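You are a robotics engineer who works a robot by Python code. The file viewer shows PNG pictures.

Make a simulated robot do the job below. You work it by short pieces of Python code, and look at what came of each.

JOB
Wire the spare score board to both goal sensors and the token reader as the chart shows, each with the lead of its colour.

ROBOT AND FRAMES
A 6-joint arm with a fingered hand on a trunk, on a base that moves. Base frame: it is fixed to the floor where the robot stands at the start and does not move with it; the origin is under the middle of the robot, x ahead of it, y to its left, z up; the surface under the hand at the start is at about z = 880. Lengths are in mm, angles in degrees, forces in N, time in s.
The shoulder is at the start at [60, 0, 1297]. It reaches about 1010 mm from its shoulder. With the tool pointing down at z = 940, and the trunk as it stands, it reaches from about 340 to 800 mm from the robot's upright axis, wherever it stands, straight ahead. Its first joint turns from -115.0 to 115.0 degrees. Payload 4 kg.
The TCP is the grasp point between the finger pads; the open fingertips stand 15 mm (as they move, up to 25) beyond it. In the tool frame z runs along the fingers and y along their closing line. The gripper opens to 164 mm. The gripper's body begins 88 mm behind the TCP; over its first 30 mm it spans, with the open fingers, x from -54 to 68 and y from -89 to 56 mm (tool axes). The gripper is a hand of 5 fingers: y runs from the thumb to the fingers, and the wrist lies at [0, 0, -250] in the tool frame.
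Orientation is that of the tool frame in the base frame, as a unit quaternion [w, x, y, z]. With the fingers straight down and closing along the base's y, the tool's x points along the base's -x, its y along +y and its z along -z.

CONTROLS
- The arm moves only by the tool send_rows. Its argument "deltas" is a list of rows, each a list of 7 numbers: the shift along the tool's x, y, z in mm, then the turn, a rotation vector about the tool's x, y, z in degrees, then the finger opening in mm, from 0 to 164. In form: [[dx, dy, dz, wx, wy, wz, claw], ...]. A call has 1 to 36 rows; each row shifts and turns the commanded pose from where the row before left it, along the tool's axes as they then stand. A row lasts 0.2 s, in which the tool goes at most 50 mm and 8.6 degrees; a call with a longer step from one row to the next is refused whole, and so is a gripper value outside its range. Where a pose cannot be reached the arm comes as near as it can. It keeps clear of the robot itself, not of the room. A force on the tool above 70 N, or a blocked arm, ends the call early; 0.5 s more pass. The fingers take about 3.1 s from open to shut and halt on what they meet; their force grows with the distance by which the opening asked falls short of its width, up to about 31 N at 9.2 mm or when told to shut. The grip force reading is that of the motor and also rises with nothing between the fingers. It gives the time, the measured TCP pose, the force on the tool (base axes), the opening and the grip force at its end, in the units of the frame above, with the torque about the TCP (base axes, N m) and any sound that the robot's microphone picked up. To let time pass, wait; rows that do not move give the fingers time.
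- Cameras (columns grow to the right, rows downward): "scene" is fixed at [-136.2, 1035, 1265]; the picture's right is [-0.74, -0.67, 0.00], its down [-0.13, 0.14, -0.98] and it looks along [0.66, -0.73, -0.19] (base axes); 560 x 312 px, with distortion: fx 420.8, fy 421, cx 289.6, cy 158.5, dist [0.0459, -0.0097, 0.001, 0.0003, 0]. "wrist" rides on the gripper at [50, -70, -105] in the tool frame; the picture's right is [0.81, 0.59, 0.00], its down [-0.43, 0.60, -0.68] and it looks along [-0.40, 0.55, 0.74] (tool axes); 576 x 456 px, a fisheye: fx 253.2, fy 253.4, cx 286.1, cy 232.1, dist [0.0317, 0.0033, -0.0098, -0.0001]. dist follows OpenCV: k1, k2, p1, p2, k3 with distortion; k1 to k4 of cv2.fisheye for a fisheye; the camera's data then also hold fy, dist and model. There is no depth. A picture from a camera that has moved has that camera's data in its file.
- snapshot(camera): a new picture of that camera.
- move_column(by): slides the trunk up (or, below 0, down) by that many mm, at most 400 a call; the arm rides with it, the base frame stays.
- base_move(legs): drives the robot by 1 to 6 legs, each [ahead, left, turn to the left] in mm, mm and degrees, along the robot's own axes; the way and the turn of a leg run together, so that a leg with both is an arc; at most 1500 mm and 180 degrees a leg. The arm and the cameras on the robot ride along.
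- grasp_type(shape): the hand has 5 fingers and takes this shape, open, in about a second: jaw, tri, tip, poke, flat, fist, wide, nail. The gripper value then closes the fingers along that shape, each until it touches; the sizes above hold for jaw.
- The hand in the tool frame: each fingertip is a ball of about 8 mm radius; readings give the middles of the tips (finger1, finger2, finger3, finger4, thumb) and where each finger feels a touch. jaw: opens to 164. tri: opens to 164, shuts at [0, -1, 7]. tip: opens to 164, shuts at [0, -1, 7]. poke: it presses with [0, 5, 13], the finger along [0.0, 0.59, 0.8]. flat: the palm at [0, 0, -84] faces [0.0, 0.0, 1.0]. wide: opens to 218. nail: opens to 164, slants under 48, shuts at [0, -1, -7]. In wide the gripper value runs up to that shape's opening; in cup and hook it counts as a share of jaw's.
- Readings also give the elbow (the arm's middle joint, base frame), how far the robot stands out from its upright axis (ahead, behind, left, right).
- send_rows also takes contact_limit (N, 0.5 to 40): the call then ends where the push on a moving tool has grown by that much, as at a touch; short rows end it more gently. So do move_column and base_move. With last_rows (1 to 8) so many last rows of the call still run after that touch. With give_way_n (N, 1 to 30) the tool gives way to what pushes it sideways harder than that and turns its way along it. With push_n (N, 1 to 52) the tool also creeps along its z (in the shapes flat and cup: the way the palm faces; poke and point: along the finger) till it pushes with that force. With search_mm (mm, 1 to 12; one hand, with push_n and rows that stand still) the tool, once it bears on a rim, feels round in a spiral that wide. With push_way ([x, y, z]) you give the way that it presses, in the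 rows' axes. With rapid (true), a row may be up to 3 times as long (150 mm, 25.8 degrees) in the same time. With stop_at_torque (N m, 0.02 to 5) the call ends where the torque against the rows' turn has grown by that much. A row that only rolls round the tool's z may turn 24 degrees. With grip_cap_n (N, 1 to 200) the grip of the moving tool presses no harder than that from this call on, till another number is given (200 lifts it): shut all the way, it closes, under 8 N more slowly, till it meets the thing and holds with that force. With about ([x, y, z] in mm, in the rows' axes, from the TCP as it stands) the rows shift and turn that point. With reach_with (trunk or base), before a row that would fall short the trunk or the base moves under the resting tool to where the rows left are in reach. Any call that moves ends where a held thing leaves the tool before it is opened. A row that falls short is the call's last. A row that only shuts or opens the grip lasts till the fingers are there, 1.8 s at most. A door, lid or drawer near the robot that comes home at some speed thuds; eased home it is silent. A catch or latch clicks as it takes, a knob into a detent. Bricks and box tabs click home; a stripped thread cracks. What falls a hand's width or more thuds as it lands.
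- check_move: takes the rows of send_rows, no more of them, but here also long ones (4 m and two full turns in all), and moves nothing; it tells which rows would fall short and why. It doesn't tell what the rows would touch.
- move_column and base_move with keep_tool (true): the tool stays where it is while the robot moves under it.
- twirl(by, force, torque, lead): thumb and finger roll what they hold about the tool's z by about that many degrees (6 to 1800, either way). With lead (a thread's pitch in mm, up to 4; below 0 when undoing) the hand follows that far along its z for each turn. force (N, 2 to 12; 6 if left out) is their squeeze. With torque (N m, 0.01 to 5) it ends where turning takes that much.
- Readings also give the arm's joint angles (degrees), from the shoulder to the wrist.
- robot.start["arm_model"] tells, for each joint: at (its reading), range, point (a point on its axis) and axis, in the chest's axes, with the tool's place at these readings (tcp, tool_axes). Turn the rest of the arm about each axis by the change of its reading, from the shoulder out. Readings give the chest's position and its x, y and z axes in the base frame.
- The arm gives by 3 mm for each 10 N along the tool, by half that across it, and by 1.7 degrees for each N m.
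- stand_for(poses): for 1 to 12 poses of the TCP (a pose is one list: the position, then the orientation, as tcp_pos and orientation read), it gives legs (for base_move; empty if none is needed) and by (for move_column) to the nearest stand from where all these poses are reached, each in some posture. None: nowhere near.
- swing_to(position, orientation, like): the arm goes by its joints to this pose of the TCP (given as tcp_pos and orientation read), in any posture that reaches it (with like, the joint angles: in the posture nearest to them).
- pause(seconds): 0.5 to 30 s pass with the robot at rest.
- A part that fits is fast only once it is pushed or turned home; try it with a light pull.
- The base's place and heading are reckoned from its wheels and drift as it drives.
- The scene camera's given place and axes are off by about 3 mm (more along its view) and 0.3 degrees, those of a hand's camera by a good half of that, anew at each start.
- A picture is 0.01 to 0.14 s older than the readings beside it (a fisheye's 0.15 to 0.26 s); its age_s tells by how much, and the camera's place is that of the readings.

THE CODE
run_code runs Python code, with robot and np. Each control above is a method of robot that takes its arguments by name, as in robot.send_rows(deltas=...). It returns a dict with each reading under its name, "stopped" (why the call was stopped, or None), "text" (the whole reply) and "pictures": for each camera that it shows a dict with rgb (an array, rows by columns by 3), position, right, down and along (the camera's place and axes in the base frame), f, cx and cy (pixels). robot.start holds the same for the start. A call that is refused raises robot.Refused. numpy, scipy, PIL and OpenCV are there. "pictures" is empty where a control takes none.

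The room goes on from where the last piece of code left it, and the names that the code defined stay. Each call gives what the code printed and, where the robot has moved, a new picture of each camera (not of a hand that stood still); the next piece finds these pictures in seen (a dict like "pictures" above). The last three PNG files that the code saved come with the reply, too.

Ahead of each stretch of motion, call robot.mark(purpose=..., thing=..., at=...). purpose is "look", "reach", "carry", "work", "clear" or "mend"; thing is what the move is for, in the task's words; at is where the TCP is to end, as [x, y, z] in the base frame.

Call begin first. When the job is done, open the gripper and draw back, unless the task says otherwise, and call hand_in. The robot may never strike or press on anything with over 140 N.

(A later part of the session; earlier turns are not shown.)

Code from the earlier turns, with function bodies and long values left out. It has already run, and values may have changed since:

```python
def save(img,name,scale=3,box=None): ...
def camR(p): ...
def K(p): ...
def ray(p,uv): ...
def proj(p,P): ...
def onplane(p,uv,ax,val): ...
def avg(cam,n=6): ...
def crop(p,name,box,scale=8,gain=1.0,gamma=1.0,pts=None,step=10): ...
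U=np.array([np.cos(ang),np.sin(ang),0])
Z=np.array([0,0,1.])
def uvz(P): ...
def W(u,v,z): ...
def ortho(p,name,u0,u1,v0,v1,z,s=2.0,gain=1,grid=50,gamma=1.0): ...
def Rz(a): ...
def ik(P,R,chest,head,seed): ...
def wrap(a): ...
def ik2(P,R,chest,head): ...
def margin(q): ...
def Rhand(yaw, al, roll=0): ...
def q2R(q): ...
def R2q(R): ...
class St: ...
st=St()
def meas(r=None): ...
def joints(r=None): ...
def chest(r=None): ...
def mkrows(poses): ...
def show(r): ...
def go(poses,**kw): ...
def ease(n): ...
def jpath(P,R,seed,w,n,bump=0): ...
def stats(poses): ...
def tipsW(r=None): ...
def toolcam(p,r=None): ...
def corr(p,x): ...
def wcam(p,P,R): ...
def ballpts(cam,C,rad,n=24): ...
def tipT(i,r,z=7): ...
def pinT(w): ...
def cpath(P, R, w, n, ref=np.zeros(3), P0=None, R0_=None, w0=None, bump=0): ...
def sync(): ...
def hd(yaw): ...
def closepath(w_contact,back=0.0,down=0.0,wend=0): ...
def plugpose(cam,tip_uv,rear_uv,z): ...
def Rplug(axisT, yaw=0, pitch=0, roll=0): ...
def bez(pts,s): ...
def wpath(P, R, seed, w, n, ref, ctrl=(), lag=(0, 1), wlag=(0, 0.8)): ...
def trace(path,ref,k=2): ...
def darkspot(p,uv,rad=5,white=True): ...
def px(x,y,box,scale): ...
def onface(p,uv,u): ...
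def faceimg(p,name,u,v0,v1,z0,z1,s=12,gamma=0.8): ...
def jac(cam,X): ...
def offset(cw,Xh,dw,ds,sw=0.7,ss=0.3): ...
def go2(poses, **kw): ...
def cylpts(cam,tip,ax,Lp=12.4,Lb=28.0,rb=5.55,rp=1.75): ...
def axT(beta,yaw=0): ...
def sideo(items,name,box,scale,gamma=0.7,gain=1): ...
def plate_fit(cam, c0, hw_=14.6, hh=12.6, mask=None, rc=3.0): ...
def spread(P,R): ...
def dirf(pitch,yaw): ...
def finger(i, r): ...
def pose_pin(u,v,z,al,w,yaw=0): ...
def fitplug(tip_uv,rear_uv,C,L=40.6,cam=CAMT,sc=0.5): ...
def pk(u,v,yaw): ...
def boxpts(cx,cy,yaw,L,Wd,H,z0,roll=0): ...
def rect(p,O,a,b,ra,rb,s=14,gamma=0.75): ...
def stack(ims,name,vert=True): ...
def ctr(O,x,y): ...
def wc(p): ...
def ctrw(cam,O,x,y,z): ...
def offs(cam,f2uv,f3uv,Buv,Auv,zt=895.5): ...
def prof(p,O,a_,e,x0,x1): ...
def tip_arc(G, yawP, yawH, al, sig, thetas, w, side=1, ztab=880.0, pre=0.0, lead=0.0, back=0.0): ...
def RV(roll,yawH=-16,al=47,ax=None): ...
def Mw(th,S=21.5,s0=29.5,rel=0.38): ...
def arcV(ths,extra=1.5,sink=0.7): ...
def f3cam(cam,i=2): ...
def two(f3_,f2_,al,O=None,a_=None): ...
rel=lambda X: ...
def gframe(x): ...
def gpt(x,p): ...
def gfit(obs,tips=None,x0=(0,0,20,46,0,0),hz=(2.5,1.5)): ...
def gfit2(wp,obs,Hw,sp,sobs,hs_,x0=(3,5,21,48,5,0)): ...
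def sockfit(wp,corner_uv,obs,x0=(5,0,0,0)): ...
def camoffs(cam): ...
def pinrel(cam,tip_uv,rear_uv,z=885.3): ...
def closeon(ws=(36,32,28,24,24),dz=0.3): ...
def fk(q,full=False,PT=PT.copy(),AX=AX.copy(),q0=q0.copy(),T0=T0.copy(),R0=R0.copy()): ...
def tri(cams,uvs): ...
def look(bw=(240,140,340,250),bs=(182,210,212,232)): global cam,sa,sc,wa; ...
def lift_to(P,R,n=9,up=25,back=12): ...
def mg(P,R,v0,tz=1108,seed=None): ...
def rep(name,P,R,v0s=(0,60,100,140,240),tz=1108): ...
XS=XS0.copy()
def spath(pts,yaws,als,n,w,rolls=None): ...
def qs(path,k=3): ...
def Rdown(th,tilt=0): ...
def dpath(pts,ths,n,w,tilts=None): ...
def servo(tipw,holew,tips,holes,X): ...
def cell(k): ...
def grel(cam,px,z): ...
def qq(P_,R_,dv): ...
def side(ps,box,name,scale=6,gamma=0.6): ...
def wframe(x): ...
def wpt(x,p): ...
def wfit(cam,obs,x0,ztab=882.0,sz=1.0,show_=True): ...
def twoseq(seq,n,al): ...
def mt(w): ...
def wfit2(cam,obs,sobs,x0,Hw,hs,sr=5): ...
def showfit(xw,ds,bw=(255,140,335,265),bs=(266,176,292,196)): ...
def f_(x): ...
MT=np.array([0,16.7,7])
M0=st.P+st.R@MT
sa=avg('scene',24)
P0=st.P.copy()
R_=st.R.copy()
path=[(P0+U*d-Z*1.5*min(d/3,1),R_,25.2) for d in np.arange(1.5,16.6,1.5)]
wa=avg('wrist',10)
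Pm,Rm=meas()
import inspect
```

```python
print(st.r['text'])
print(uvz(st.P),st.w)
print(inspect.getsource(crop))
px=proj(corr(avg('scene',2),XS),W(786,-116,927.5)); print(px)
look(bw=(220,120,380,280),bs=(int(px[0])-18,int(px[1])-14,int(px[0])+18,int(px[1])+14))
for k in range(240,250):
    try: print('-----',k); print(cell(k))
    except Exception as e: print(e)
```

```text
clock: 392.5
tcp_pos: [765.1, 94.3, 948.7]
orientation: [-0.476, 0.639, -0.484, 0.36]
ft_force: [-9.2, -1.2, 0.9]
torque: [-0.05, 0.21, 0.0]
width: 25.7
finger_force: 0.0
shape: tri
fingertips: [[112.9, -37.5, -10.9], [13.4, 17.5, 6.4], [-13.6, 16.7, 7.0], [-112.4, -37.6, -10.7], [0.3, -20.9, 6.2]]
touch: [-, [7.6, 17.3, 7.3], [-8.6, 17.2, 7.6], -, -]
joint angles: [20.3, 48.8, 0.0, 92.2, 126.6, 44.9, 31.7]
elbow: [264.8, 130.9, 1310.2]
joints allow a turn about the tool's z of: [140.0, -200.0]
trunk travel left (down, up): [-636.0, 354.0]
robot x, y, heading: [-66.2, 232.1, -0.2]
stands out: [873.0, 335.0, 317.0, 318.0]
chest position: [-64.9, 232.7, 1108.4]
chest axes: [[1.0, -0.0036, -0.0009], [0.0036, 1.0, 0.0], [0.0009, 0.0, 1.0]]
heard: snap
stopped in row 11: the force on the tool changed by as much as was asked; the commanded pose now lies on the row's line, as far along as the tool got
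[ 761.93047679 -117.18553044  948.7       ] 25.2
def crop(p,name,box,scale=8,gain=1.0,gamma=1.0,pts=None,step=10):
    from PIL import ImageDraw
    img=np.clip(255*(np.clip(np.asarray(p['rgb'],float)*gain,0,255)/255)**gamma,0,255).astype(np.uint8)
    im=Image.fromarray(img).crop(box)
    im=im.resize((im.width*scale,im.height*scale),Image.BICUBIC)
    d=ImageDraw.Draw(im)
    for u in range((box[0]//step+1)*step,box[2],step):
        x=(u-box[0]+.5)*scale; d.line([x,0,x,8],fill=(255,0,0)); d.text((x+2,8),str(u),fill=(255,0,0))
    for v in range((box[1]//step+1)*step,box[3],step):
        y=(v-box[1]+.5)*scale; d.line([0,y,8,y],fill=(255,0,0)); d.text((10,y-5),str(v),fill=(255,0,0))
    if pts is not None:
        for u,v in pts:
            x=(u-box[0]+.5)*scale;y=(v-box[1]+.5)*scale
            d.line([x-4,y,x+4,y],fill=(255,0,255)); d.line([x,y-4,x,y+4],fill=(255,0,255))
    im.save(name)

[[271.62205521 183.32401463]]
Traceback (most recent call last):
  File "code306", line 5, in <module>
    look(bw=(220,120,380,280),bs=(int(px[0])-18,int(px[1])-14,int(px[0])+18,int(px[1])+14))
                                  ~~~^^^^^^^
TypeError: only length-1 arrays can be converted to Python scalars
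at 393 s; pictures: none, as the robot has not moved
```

```python
look(bw=(220,120,380,280),bs=(254,169,290,197))
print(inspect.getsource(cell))
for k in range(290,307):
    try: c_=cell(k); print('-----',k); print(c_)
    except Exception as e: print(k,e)
```

```text
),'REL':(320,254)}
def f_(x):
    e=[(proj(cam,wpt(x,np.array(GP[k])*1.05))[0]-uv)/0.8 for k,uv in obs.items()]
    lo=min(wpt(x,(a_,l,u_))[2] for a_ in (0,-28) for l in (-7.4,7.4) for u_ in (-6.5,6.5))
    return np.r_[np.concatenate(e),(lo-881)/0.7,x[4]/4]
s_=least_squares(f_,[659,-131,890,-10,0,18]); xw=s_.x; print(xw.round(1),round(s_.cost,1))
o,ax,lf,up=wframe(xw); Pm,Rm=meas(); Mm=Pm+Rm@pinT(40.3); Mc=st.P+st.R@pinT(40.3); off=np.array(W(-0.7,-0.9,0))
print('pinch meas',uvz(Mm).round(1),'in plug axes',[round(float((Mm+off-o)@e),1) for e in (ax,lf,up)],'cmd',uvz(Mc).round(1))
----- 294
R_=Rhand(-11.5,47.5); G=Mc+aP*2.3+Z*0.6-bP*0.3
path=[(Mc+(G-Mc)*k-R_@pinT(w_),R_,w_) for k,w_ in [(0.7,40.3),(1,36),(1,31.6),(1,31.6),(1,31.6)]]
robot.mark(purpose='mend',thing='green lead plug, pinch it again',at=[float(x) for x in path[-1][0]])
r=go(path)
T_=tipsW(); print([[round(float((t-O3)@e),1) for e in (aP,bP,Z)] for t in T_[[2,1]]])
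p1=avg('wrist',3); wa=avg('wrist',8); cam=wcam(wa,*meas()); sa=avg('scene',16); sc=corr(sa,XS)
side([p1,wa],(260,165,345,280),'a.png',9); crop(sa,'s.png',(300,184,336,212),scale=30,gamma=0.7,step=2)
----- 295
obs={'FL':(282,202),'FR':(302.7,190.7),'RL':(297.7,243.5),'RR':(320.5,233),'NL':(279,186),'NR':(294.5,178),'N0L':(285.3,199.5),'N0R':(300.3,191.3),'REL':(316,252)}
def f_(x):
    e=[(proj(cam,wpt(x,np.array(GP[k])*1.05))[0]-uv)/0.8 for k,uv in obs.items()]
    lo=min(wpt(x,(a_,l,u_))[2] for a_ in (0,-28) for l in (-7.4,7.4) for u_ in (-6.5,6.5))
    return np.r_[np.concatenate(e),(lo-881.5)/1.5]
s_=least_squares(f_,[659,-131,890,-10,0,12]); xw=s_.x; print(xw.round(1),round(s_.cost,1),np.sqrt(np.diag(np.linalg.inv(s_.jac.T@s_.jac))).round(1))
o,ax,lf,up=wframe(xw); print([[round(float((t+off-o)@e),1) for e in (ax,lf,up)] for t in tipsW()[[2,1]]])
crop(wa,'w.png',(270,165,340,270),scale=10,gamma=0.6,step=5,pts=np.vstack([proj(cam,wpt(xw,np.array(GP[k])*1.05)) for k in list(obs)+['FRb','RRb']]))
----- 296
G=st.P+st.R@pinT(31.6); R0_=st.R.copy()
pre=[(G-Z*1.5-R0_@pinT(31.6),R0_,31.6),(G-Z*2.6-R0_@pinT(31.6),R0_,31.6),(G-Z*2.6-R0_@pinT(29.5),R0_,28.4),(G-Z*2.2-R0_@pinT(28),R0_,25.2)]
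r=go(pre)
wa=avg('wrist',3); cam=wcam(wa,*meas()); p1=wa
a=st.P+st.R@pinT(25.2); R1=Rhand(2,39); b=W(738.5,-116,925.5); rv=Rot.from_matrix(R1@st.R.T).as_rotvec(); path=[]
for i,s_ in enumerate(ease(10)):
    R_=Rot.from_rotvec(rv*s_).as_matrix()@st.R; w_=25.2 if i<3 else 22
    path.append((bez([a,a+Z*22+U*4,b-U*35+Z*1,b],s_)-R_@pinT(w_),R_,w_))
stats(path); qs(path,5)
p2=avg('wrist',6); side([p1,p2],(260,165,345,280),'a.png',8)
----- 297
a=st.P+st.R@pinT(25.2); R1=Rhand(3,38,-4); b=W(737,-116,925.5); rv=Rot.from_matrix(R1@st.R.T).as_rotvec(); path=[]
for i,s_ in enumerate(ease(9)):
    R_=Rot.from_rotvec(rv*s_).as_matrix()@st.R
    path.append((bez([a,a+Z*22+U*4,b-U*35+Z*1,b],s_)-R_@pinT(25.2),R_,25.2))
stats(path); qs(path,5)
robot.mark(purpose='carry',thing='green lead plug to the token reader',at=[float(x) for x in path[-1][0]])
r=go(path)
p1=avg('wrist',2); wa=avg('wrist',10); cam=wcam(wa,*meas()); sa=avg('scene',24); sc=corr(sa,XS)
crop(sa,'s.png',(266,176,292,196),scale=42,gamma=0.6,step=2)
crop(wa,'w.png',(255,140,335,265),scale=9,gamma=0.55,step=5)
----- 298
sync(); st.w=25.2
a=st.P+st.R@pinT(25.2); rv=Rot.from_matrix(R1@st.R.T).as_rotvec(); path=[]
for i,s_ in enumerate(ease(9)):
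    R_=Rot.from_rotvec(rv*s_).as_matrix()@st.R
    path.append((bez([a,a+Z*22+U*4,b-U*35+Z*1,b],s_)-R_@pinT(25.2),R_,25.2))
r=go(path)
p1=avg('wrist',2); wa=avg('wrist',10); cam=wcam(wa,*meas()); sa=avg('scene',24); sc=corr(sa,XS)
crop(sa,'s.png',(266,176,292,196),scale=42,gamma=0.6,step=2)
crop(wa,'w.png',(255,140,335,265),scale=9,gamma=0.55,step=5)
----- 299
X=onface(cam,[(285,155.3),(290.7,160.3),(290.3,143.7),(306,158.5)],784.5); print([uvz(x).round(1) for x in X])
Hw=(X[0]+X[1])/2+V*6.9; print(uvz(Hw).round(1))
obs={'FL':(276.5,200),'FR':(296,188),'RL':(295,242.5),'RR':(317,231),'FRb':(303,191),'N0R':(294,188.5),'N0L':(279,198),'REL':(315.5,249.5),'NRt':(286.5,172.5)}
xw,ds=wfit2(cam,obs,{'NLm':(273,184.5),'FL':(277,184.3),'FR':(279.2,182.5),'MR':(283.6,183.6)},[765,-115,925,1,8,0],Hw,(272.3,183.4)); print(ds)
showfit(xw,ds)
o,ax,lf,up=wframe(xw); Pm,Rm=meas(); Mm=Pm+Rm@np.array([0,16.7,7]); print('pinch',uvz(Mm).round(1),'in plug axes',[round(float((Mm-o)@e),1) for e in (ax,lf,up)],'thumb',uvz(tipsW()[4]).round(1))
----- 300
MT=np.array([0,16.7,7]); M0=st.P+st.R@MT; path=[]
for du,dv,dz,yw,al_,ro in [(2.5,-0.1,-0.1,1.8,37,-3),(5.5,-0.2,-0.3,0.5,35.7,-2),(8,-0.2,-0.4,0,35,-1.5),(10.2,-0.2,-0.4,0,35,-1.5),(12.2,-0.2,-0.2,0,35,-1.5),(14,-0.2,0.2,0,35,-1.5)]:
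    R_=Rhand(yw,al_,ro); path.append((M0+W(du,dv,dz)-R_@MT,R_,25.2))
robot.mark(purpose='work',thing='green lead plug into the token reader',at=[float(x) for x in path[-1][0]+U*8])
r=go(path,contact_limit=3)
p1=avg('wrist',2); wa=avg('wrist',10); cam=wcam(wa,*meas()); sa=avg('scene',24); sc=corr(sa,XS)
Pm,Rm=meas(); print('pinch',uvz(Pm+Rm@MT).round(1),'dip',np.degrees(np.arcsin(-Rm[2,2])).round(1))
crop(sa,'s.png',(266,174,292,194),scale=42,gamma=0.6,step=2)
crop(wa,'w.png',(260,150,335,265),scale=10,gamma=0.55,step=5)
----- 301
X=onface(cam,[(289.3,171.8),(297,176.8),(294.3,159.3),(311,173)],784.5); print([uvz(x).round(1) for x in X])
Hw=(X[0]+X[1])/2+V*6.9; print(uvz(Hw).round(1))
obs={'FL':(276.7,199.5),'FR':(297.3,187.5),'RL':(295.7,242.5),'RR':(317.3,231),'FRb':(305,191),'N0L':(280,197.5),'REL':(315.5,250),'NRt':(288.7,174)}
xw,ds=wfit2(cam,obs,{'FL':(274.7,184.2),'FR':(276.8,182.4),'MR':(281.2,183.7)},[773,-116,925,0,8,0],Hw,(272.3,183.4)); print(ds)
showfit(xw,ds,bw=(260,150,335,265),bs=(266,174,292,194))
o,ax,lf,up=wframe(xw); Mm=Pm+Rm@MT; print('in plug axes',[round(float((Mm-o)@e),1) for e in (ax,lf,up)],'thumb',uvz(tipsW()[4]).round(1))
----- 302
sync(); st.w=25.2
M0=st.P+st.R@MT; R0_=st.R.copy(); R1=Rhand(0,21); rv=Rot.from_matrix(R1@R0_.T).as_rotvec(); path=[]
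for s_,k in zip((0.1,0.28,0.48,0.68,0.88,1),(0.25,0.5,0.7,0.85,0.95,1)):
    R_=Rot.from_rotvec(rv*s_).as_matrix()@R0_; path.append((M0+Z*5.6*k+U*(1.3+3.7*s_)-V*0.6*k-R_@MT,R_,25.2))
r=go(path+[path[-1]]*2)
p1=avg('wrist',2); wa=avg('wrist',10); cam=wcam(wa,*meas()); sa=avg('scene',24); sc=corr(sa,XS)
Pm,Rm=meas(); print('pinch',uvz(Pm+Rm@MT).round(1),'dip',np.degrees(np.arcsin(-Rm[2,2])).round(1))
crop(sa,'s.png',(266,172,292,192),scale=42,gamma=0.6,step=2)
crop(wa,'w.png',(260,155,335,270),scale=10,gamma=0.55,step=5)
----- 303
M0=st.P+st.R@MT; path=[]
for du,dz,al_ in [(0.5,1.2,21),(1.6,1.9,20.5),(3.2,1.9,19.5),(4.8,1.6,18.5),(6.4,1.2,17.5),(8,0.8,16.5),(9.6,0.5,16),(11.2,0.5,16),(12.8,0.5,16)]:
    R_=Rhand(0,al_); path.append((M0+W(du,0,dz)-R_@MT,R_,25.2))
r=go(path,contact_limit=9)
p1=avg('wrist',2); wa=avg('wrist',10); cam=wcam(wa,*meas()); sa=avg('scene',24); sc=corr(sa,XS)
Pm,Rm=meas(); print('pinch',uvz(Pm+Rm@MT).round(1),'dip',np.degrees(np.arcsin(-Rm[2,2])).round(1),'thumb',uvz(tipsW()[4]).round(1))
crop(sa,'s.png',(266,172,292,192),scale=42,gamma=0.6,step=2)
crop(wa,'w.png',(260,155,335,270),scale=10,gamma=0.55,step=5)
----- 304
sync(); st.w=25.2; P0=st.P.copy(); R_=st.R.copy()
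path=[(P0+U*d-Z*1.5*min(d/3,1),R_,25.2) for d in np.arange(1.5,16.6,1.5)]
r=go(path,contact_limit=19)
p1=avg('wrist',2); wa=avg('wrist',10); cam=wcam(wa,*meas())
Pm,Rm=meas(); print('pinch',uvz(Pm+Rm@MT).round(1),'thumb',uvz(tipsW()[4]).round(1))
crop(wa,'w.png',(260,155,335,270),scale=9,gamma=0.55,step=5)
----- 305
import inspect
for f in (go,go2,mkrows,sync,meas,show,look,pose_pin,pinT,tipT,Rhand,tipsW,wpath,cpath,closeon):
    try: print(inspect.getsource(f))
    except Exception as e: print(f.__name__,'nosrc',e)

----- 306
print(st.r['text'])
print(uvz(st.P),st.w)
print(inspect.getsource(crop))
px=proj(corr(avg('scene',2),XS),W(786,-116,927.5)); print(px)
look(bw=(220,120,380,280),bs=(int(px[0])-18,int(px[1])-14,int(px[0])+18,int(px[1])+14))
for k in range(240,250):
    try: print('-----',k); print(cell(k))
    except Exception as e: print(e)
at 393 s; pictures: w.png, s.png
```

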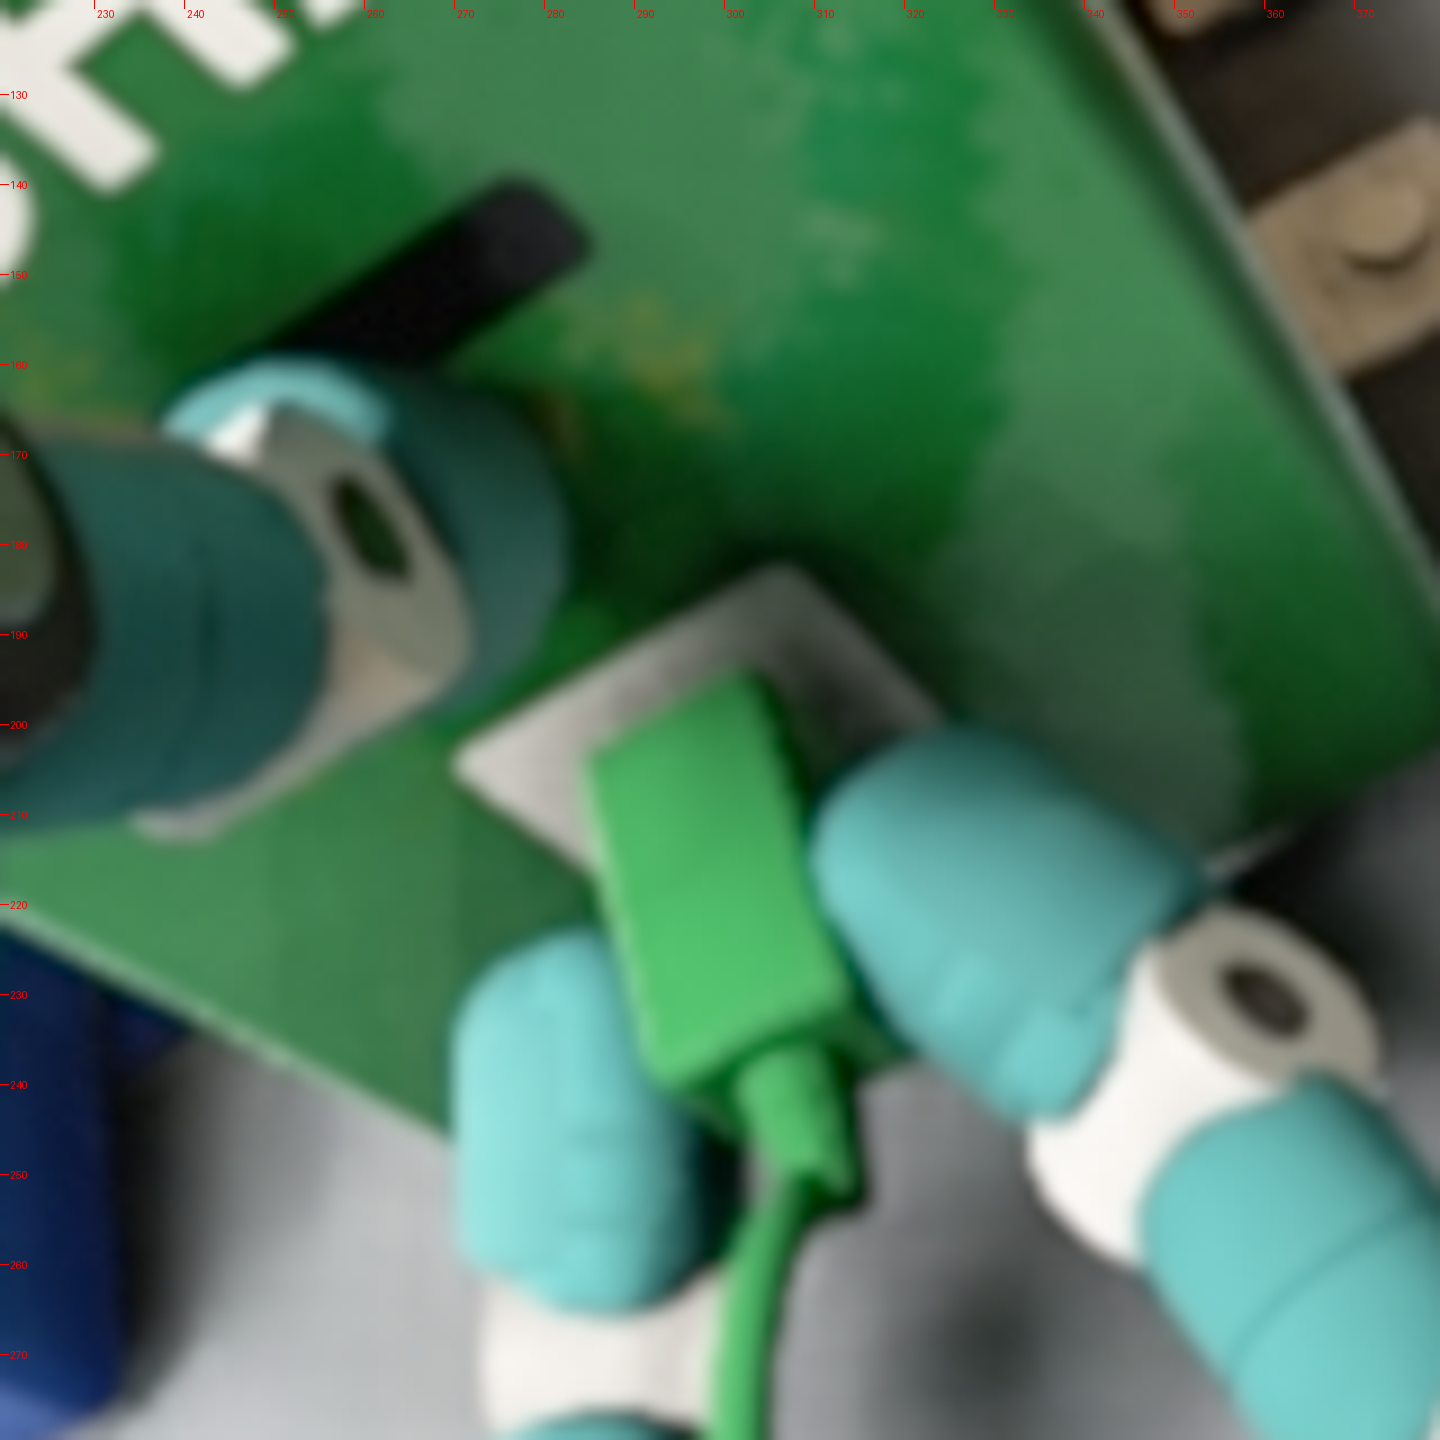

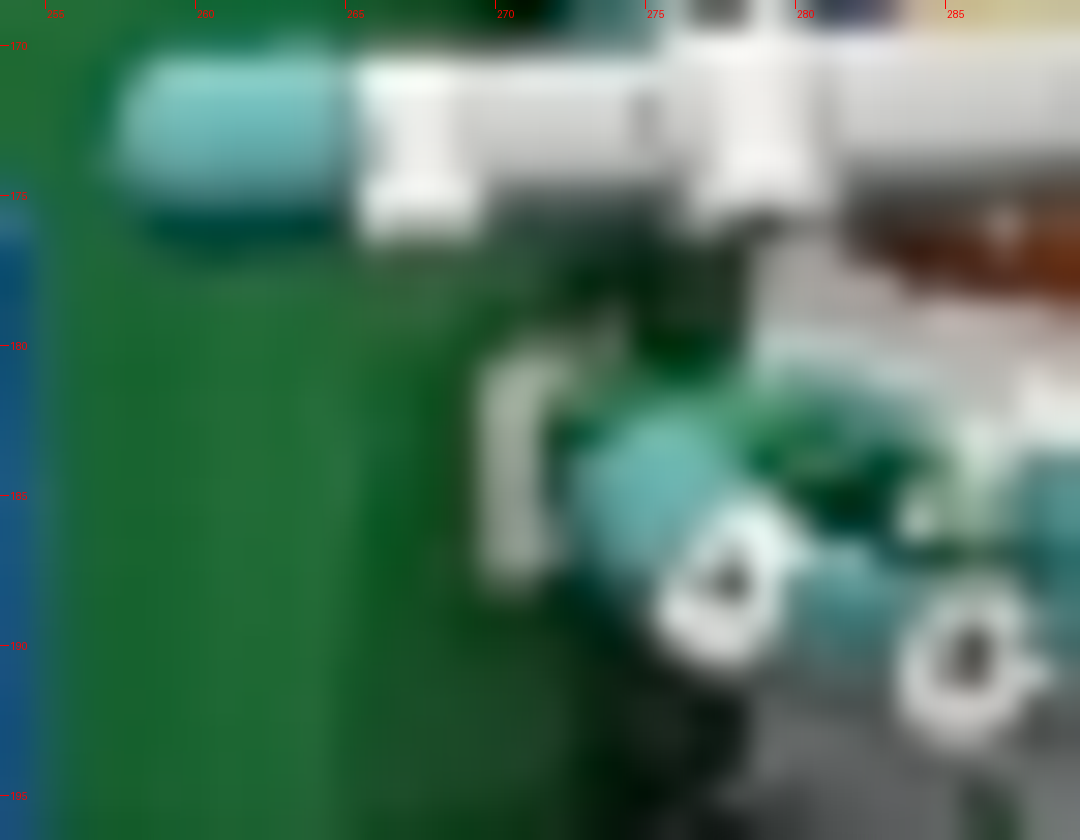

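```python
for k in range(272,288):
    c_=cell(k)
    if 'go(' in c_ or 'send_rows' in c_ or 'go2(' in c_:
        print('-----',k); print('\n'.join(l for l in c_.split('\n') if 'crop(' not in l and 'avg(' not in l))
crop(wa,'w.png',(0,0,576,456),scale=2,gamma=0.7,step=50)
crop(sa,'s.png',(150,120,420,312),scale=5,gamma=0.7,step=20)
```

```text
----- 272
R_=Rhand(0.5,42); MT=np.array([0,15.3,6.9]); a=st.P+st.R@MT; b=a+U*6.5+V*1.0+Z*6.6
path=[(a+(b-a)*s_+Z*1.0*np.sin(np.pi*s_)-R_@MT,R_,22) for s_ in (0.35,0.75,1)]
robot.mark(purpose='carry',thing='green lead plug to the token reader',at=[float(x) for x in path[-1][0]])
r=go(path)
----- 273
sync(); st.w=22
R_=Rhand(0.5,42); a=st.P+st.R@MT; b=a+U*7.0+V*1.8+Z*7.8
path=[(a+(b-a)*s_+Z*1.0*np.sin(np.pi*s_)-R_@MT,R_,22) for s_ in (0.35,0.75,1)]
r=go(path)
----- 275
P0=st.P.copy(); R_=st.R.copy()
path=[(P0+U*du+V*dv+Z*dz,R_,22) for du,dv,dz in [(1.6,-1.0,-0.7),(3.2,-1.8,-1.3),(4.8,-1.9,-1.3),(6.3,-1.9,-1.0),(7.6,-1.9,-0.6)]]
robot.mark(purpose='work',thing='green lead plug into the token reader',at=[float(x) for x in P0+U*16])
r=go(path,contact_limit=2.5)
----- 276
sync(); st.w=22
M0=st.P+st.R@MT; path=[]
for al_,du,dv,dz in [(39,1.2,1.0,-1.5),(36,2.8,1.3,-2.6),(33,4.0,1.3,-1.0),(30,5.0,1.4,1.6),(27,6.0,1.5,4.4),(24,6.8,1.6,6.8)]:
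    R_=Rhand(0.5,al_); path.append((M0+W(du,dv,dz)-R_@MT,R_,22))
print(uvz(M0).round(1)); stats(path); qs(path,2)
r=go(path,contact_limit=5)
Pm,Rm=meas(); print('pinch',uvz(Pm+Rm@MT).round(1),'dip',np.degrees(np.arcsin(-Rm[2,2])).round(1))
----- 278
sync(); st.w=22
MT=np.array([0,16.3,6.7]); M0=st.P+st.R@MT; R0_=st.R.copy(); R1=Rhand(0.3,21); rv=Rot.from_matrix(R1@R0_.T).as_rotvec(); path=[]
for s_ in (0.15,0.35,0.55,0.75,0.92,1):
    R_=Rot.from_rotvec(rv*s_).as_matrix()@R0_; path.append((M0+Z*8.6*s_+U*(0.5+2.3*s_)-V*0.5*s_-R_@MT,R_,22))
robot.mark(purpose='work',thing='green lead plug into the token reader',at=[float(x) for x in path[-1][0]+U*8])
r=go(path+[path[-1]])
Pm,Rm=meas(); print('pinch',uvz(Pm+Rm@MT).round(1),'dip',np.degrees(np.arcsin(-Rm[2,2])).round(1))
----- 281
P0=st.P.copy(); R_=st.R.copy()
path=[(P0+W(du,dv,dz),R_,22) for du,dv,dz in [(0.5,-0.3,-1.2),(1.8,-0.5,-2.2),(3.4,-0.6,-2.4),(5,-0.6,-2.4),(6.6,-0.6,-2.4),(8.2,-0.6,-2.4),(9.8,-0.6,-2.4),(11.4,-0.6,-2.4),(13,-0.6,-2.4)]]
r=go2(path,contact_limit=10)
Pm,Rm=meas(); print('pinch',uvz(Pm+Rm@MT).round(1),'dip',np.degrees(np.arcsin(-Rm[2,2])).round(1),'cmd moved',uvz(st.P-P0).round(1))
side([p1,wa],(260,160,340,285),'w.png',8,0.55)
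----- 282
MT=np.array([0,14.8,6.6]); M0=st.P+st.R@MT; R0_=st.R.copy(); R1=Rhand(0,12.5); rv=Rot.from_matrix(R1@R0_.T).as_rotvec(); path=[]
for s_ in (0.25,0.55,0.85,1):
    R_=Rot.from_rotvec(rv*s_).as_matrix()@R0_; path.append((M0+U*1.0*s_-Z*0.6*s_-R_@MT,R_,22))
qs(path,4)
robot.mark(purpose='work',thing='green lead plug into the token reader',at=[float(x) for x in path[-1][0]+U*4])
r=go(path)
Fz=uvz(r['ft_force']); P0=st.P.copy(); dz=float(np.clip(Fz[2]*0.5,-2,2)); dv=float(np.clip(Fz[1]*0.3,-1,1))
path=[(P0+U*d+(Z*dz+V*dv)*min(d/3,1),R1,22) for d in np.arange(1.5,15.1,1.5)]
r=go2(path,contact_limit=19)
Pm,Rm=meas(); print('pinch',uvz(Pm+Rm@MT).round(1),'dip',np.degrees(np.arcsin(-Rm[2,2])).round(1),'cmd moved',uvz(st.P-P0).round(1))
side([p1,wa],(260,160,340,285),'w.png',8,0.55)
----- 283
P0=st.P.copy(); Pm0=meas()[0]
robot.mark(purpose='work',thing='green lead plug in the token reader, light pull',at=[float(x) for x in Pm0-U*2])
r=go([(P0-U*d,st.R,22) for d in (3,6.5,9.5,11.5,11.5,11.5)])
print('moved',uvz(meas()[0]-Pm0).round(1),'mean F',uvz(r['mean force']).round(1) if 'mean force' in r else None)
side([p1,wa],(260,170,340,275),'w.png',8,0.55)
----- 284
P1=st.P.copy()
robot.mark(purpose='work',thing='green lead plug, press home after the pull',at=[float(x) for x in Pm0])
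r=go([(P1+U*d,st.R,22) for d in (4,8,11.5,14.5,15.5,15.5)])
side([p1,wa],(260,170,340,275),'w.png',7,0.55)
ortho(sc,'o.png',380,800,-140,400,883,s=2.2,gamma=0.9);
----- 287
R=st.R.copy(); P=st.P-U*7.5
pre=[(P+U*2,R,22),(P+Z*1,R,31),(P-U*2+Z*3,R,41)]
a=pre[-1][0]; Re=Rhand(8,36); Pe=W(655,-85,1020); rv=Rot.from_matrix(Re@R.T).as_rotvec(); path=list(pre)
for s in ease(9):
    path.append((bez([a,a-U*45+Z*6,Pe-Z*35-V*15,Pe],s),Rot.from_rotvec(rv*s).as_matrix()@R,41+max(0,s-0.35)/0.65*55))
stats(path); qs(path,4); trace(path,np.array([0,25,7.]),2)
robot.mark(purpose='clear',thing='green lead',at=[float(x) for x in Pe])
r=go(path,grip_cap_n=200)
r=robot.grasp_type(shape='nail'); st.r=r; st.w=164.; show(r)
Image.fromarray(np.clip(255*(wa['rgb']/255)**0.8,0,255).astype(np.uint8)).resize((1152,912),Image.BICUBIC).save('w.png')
at 393 s; pictures: w.png, s.png
```

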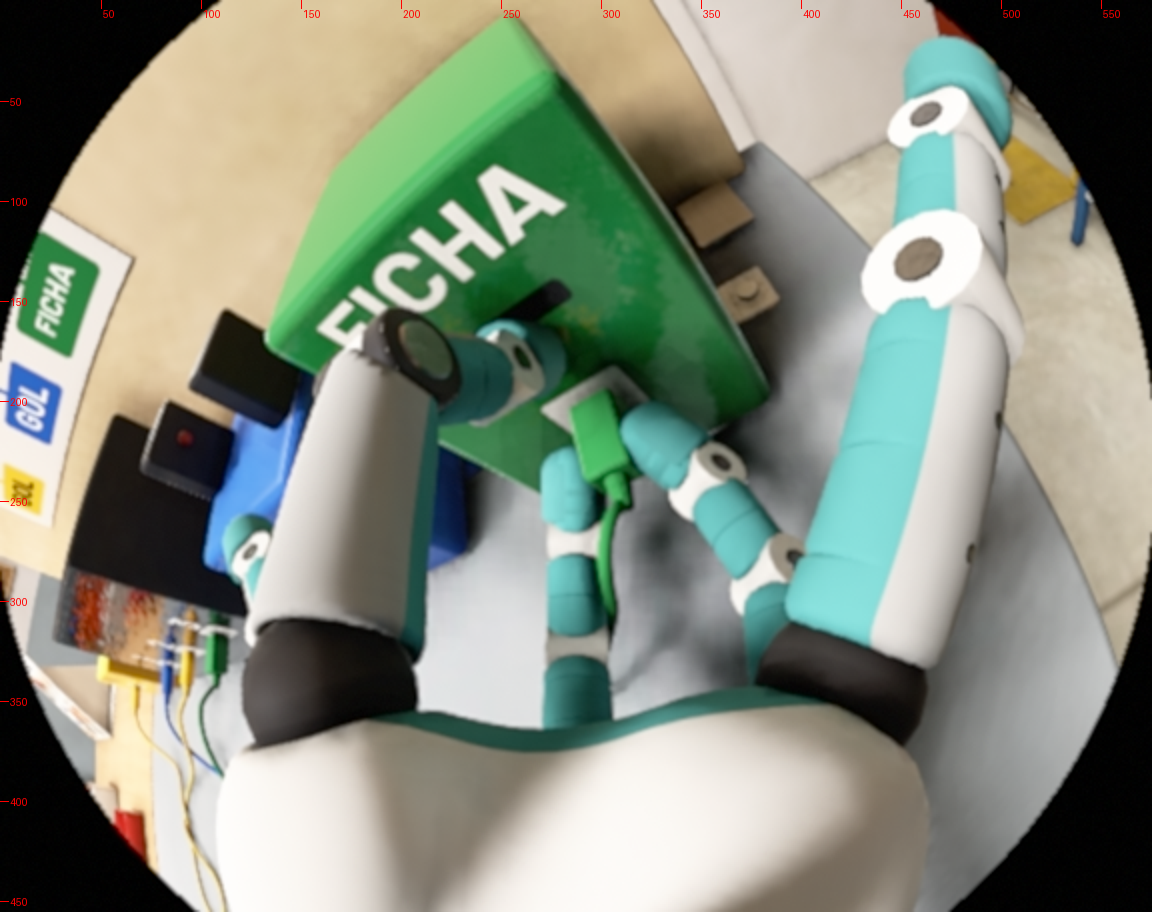

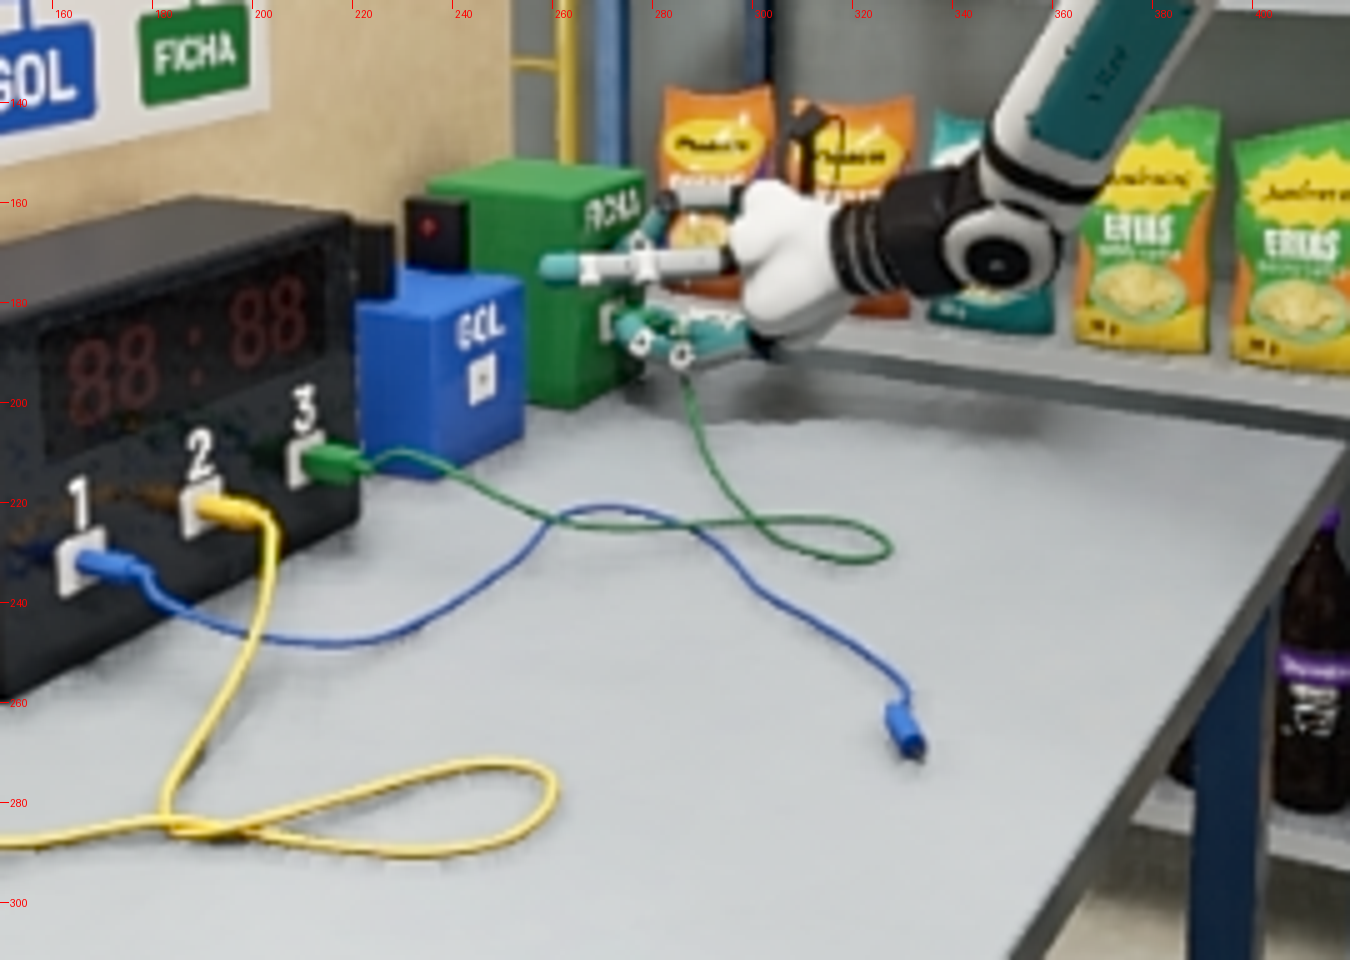

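```python
P0=st.P.copy(); Pm0=meas()[0]; p0=wa
robot.mark(purpose='work',thing='green lead plug in the token reader, light pull',at=[float(x) for x in Pm0-U*2])
r=go([(P0-U*d,st.R,25.2) for d in (3,6,8.2,9.2,9.2,9.2)])
print('moved',uvz(meas()[0]-Pm0).round(1))
p1=avg('wrist',6)
side([p0,p1],(260,170,340,275),'w.png',8,0.55)
```

```text
t 393.9 stopped None | tcp uvz [ 758.7 -115.8  949.7] err [6.  1.4 1. ] [ 0.1 -1.  -0.1]
  F uvz [ 9.6 -0.9 -0.1] T [-0.05, -0.14, -0.05] w 24.5 ff 0.0 q [ 20.5  48.5  93.4 128.   46.5  30.1] chest z 1108.2
  tips [[112.9, -37.5, -10.9], [13.2, 18.2, 7.9], [-12.3, 17.0, 7.2], [-112.4, -37.6, -10.7], [-0.1, -20.1, 5.7]]
   mean force : [8.7, 0.61, -0.27]
   touch : [None, [7.9, 17.1, 8.2], [-7.9, 17.2, 7.1], None, None]
   joints allow a turn about the tool's z of : [140.0, -200.0]
moved [-3.2  1.4  1. ]
at 394 s; pictures: scene, wrist, t.png, w.png
```

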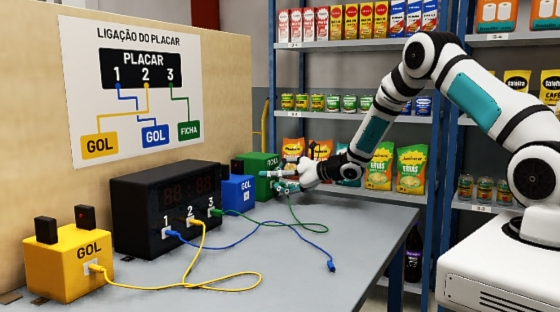

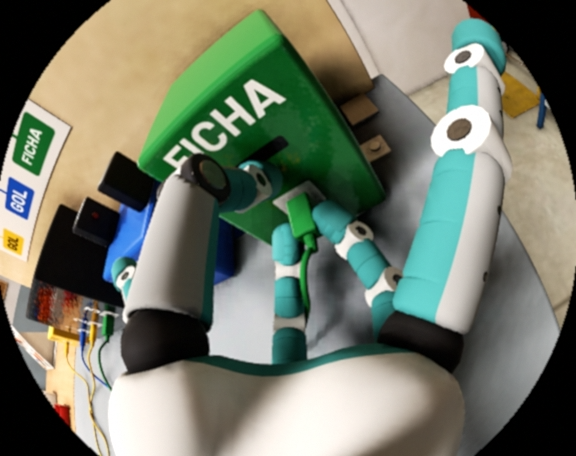

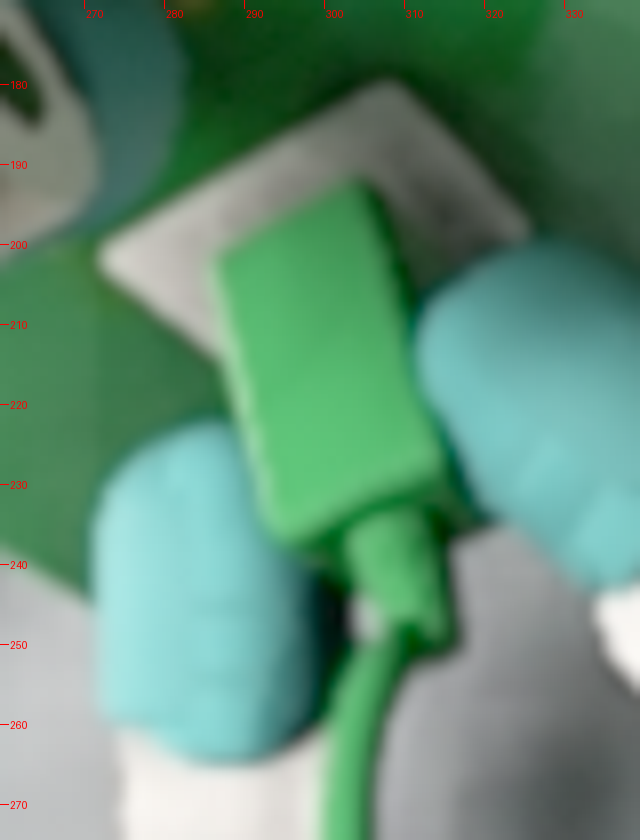

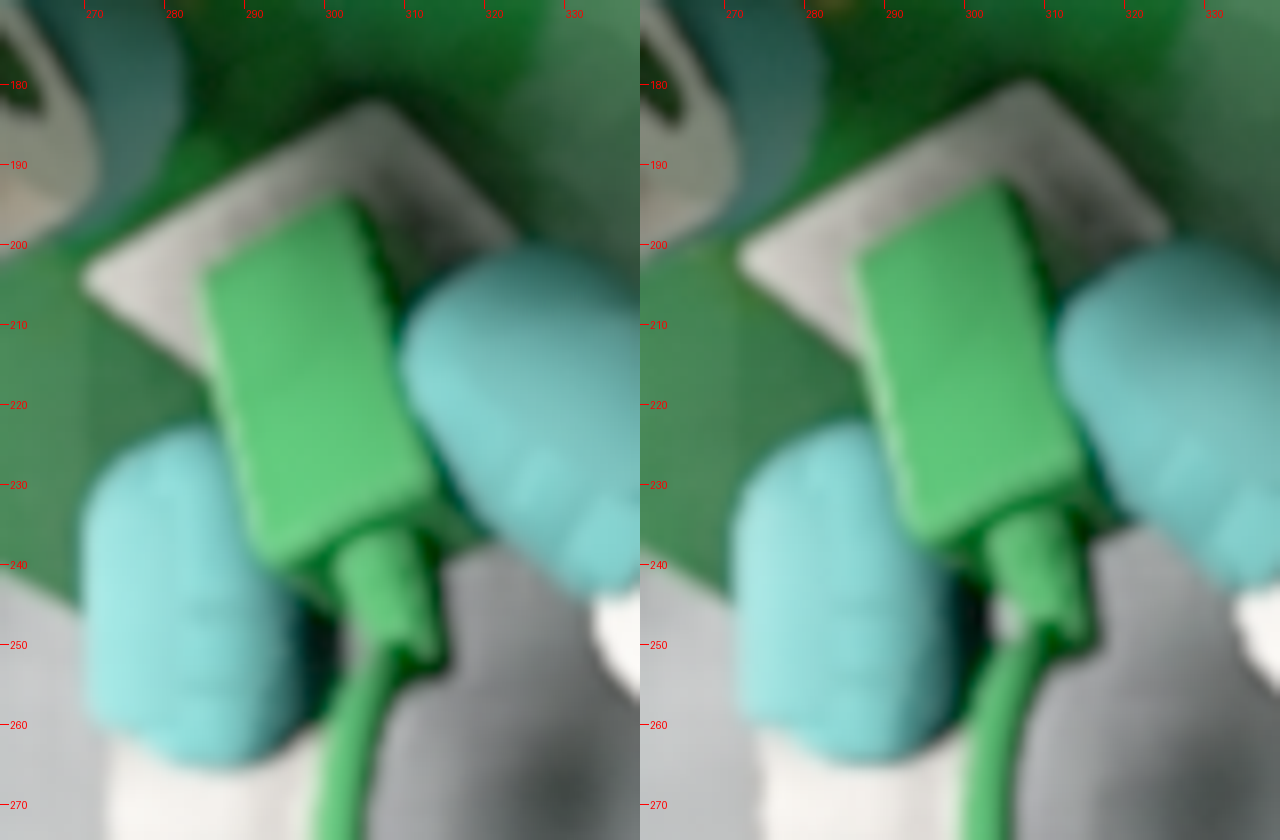

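```python
P1=st.P.copy(); R_=st.R.copy()
robot.mark(purpose='work',thing='green lead plug, press home after the pull',at=[float(x) for x in Pm0])
r=go([(P1+U*d,R_,25.2) for d in (4,7.3,8.5,8.5)])
Fu=uvz(r['ft_force'])[0]; print('Fu',Fu)
p1=avg('wrist',4)
P2=st.P.copy(); b0=float(np.clip((-Fu-4.0)/2.0,0,2.5))
path=[(P2-U*du+Z*dz,R_,w_) for du,dz,w_ in [(b0,1.1,28.6),(b0+0.5,2.3,32),(b0+1.0,3,37),(b0+1.6,3.2,42),(b0+2.6,3.4,46),(b0+2.8,3.4,46),(b0+2.8,3.4,46)]]
robot.mark(purpose='clear',thing='green lead plug, let go',at=[float(x) for x in path[-1][0]])
r=go(path,grip_cap_n=200)
wa=avg('wrist',6); cam=wcam(wa,*meas())
side([p1,wa],(245,160,365,320),'w.png',6,0.55); print([uvz(t).round(1) for t in tipsW()])
```

```text
t 395.2 stopped None | tcp uvz [ 761.2 -116.9  948.8] err [-0.   0.3  0.1] [ 0.2 -0.5 -0. ]
  F uvz [-3.8  1.9  1. ] T [-0.02, 0.12, 0.05] w 26.5 ff 0.1 q [ 20.4  49.   92.4 127.   45.6  31.4] chest z 1108.6
  tips [[112.9, -37.5, -10.9], [12.4, 16.6, 5.8], [-12.6, 17.0, 6.3], [-112.4, -37.6, -10.7], [-0.1, -20.1, 5.7]]
   touch : [None, [8.1, 17.0, 7.3], [-8.3, 17.0, 7.8], None, None]
   joints allow a turn about the tool's z of : [140.0, -200.0]
Fu -3.824492679496131
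t 397.5 stopped None | tcp uvz [ 759.1 -115.7  951.4] err [ 0.7  1.5 -0.7] [ 0.3 -1.3 -0. ]
  F uvz [-0.7  1.   2. ] T [0.05, -0.35, 0.01] w 48.0 ff 0.1 q [ 20.5  48.7  92.9 127.9  46.5  30.5] chest z 1108.6
  tips [[112.9, -37.5, -10.9], [14.4, 25.8, 5.4], [-12.7, 25.0, 4.6], [-112.4, -37.6, -10.7], [-0.3, -32.2, 5.6]]
   touch : [None, [7.2, 26.3, 4.4], [-7.5, 24.8, 5.2], None, [0.5, -32.7, 15.3]]
   joints allow a turn about the tool's z of : [140.0, -200.0]
[array([ 758.5, -228.6,  990.5]), array([ 757.5, -130.1,  925.1]), array([ 757. , -103. ,  926.1]), array([758.9,  -3.3, 990.4]), array([ 773.1, -115.4,  981. ])]
at 397 s; pictures: scene, wrist, t.png, w.png
```

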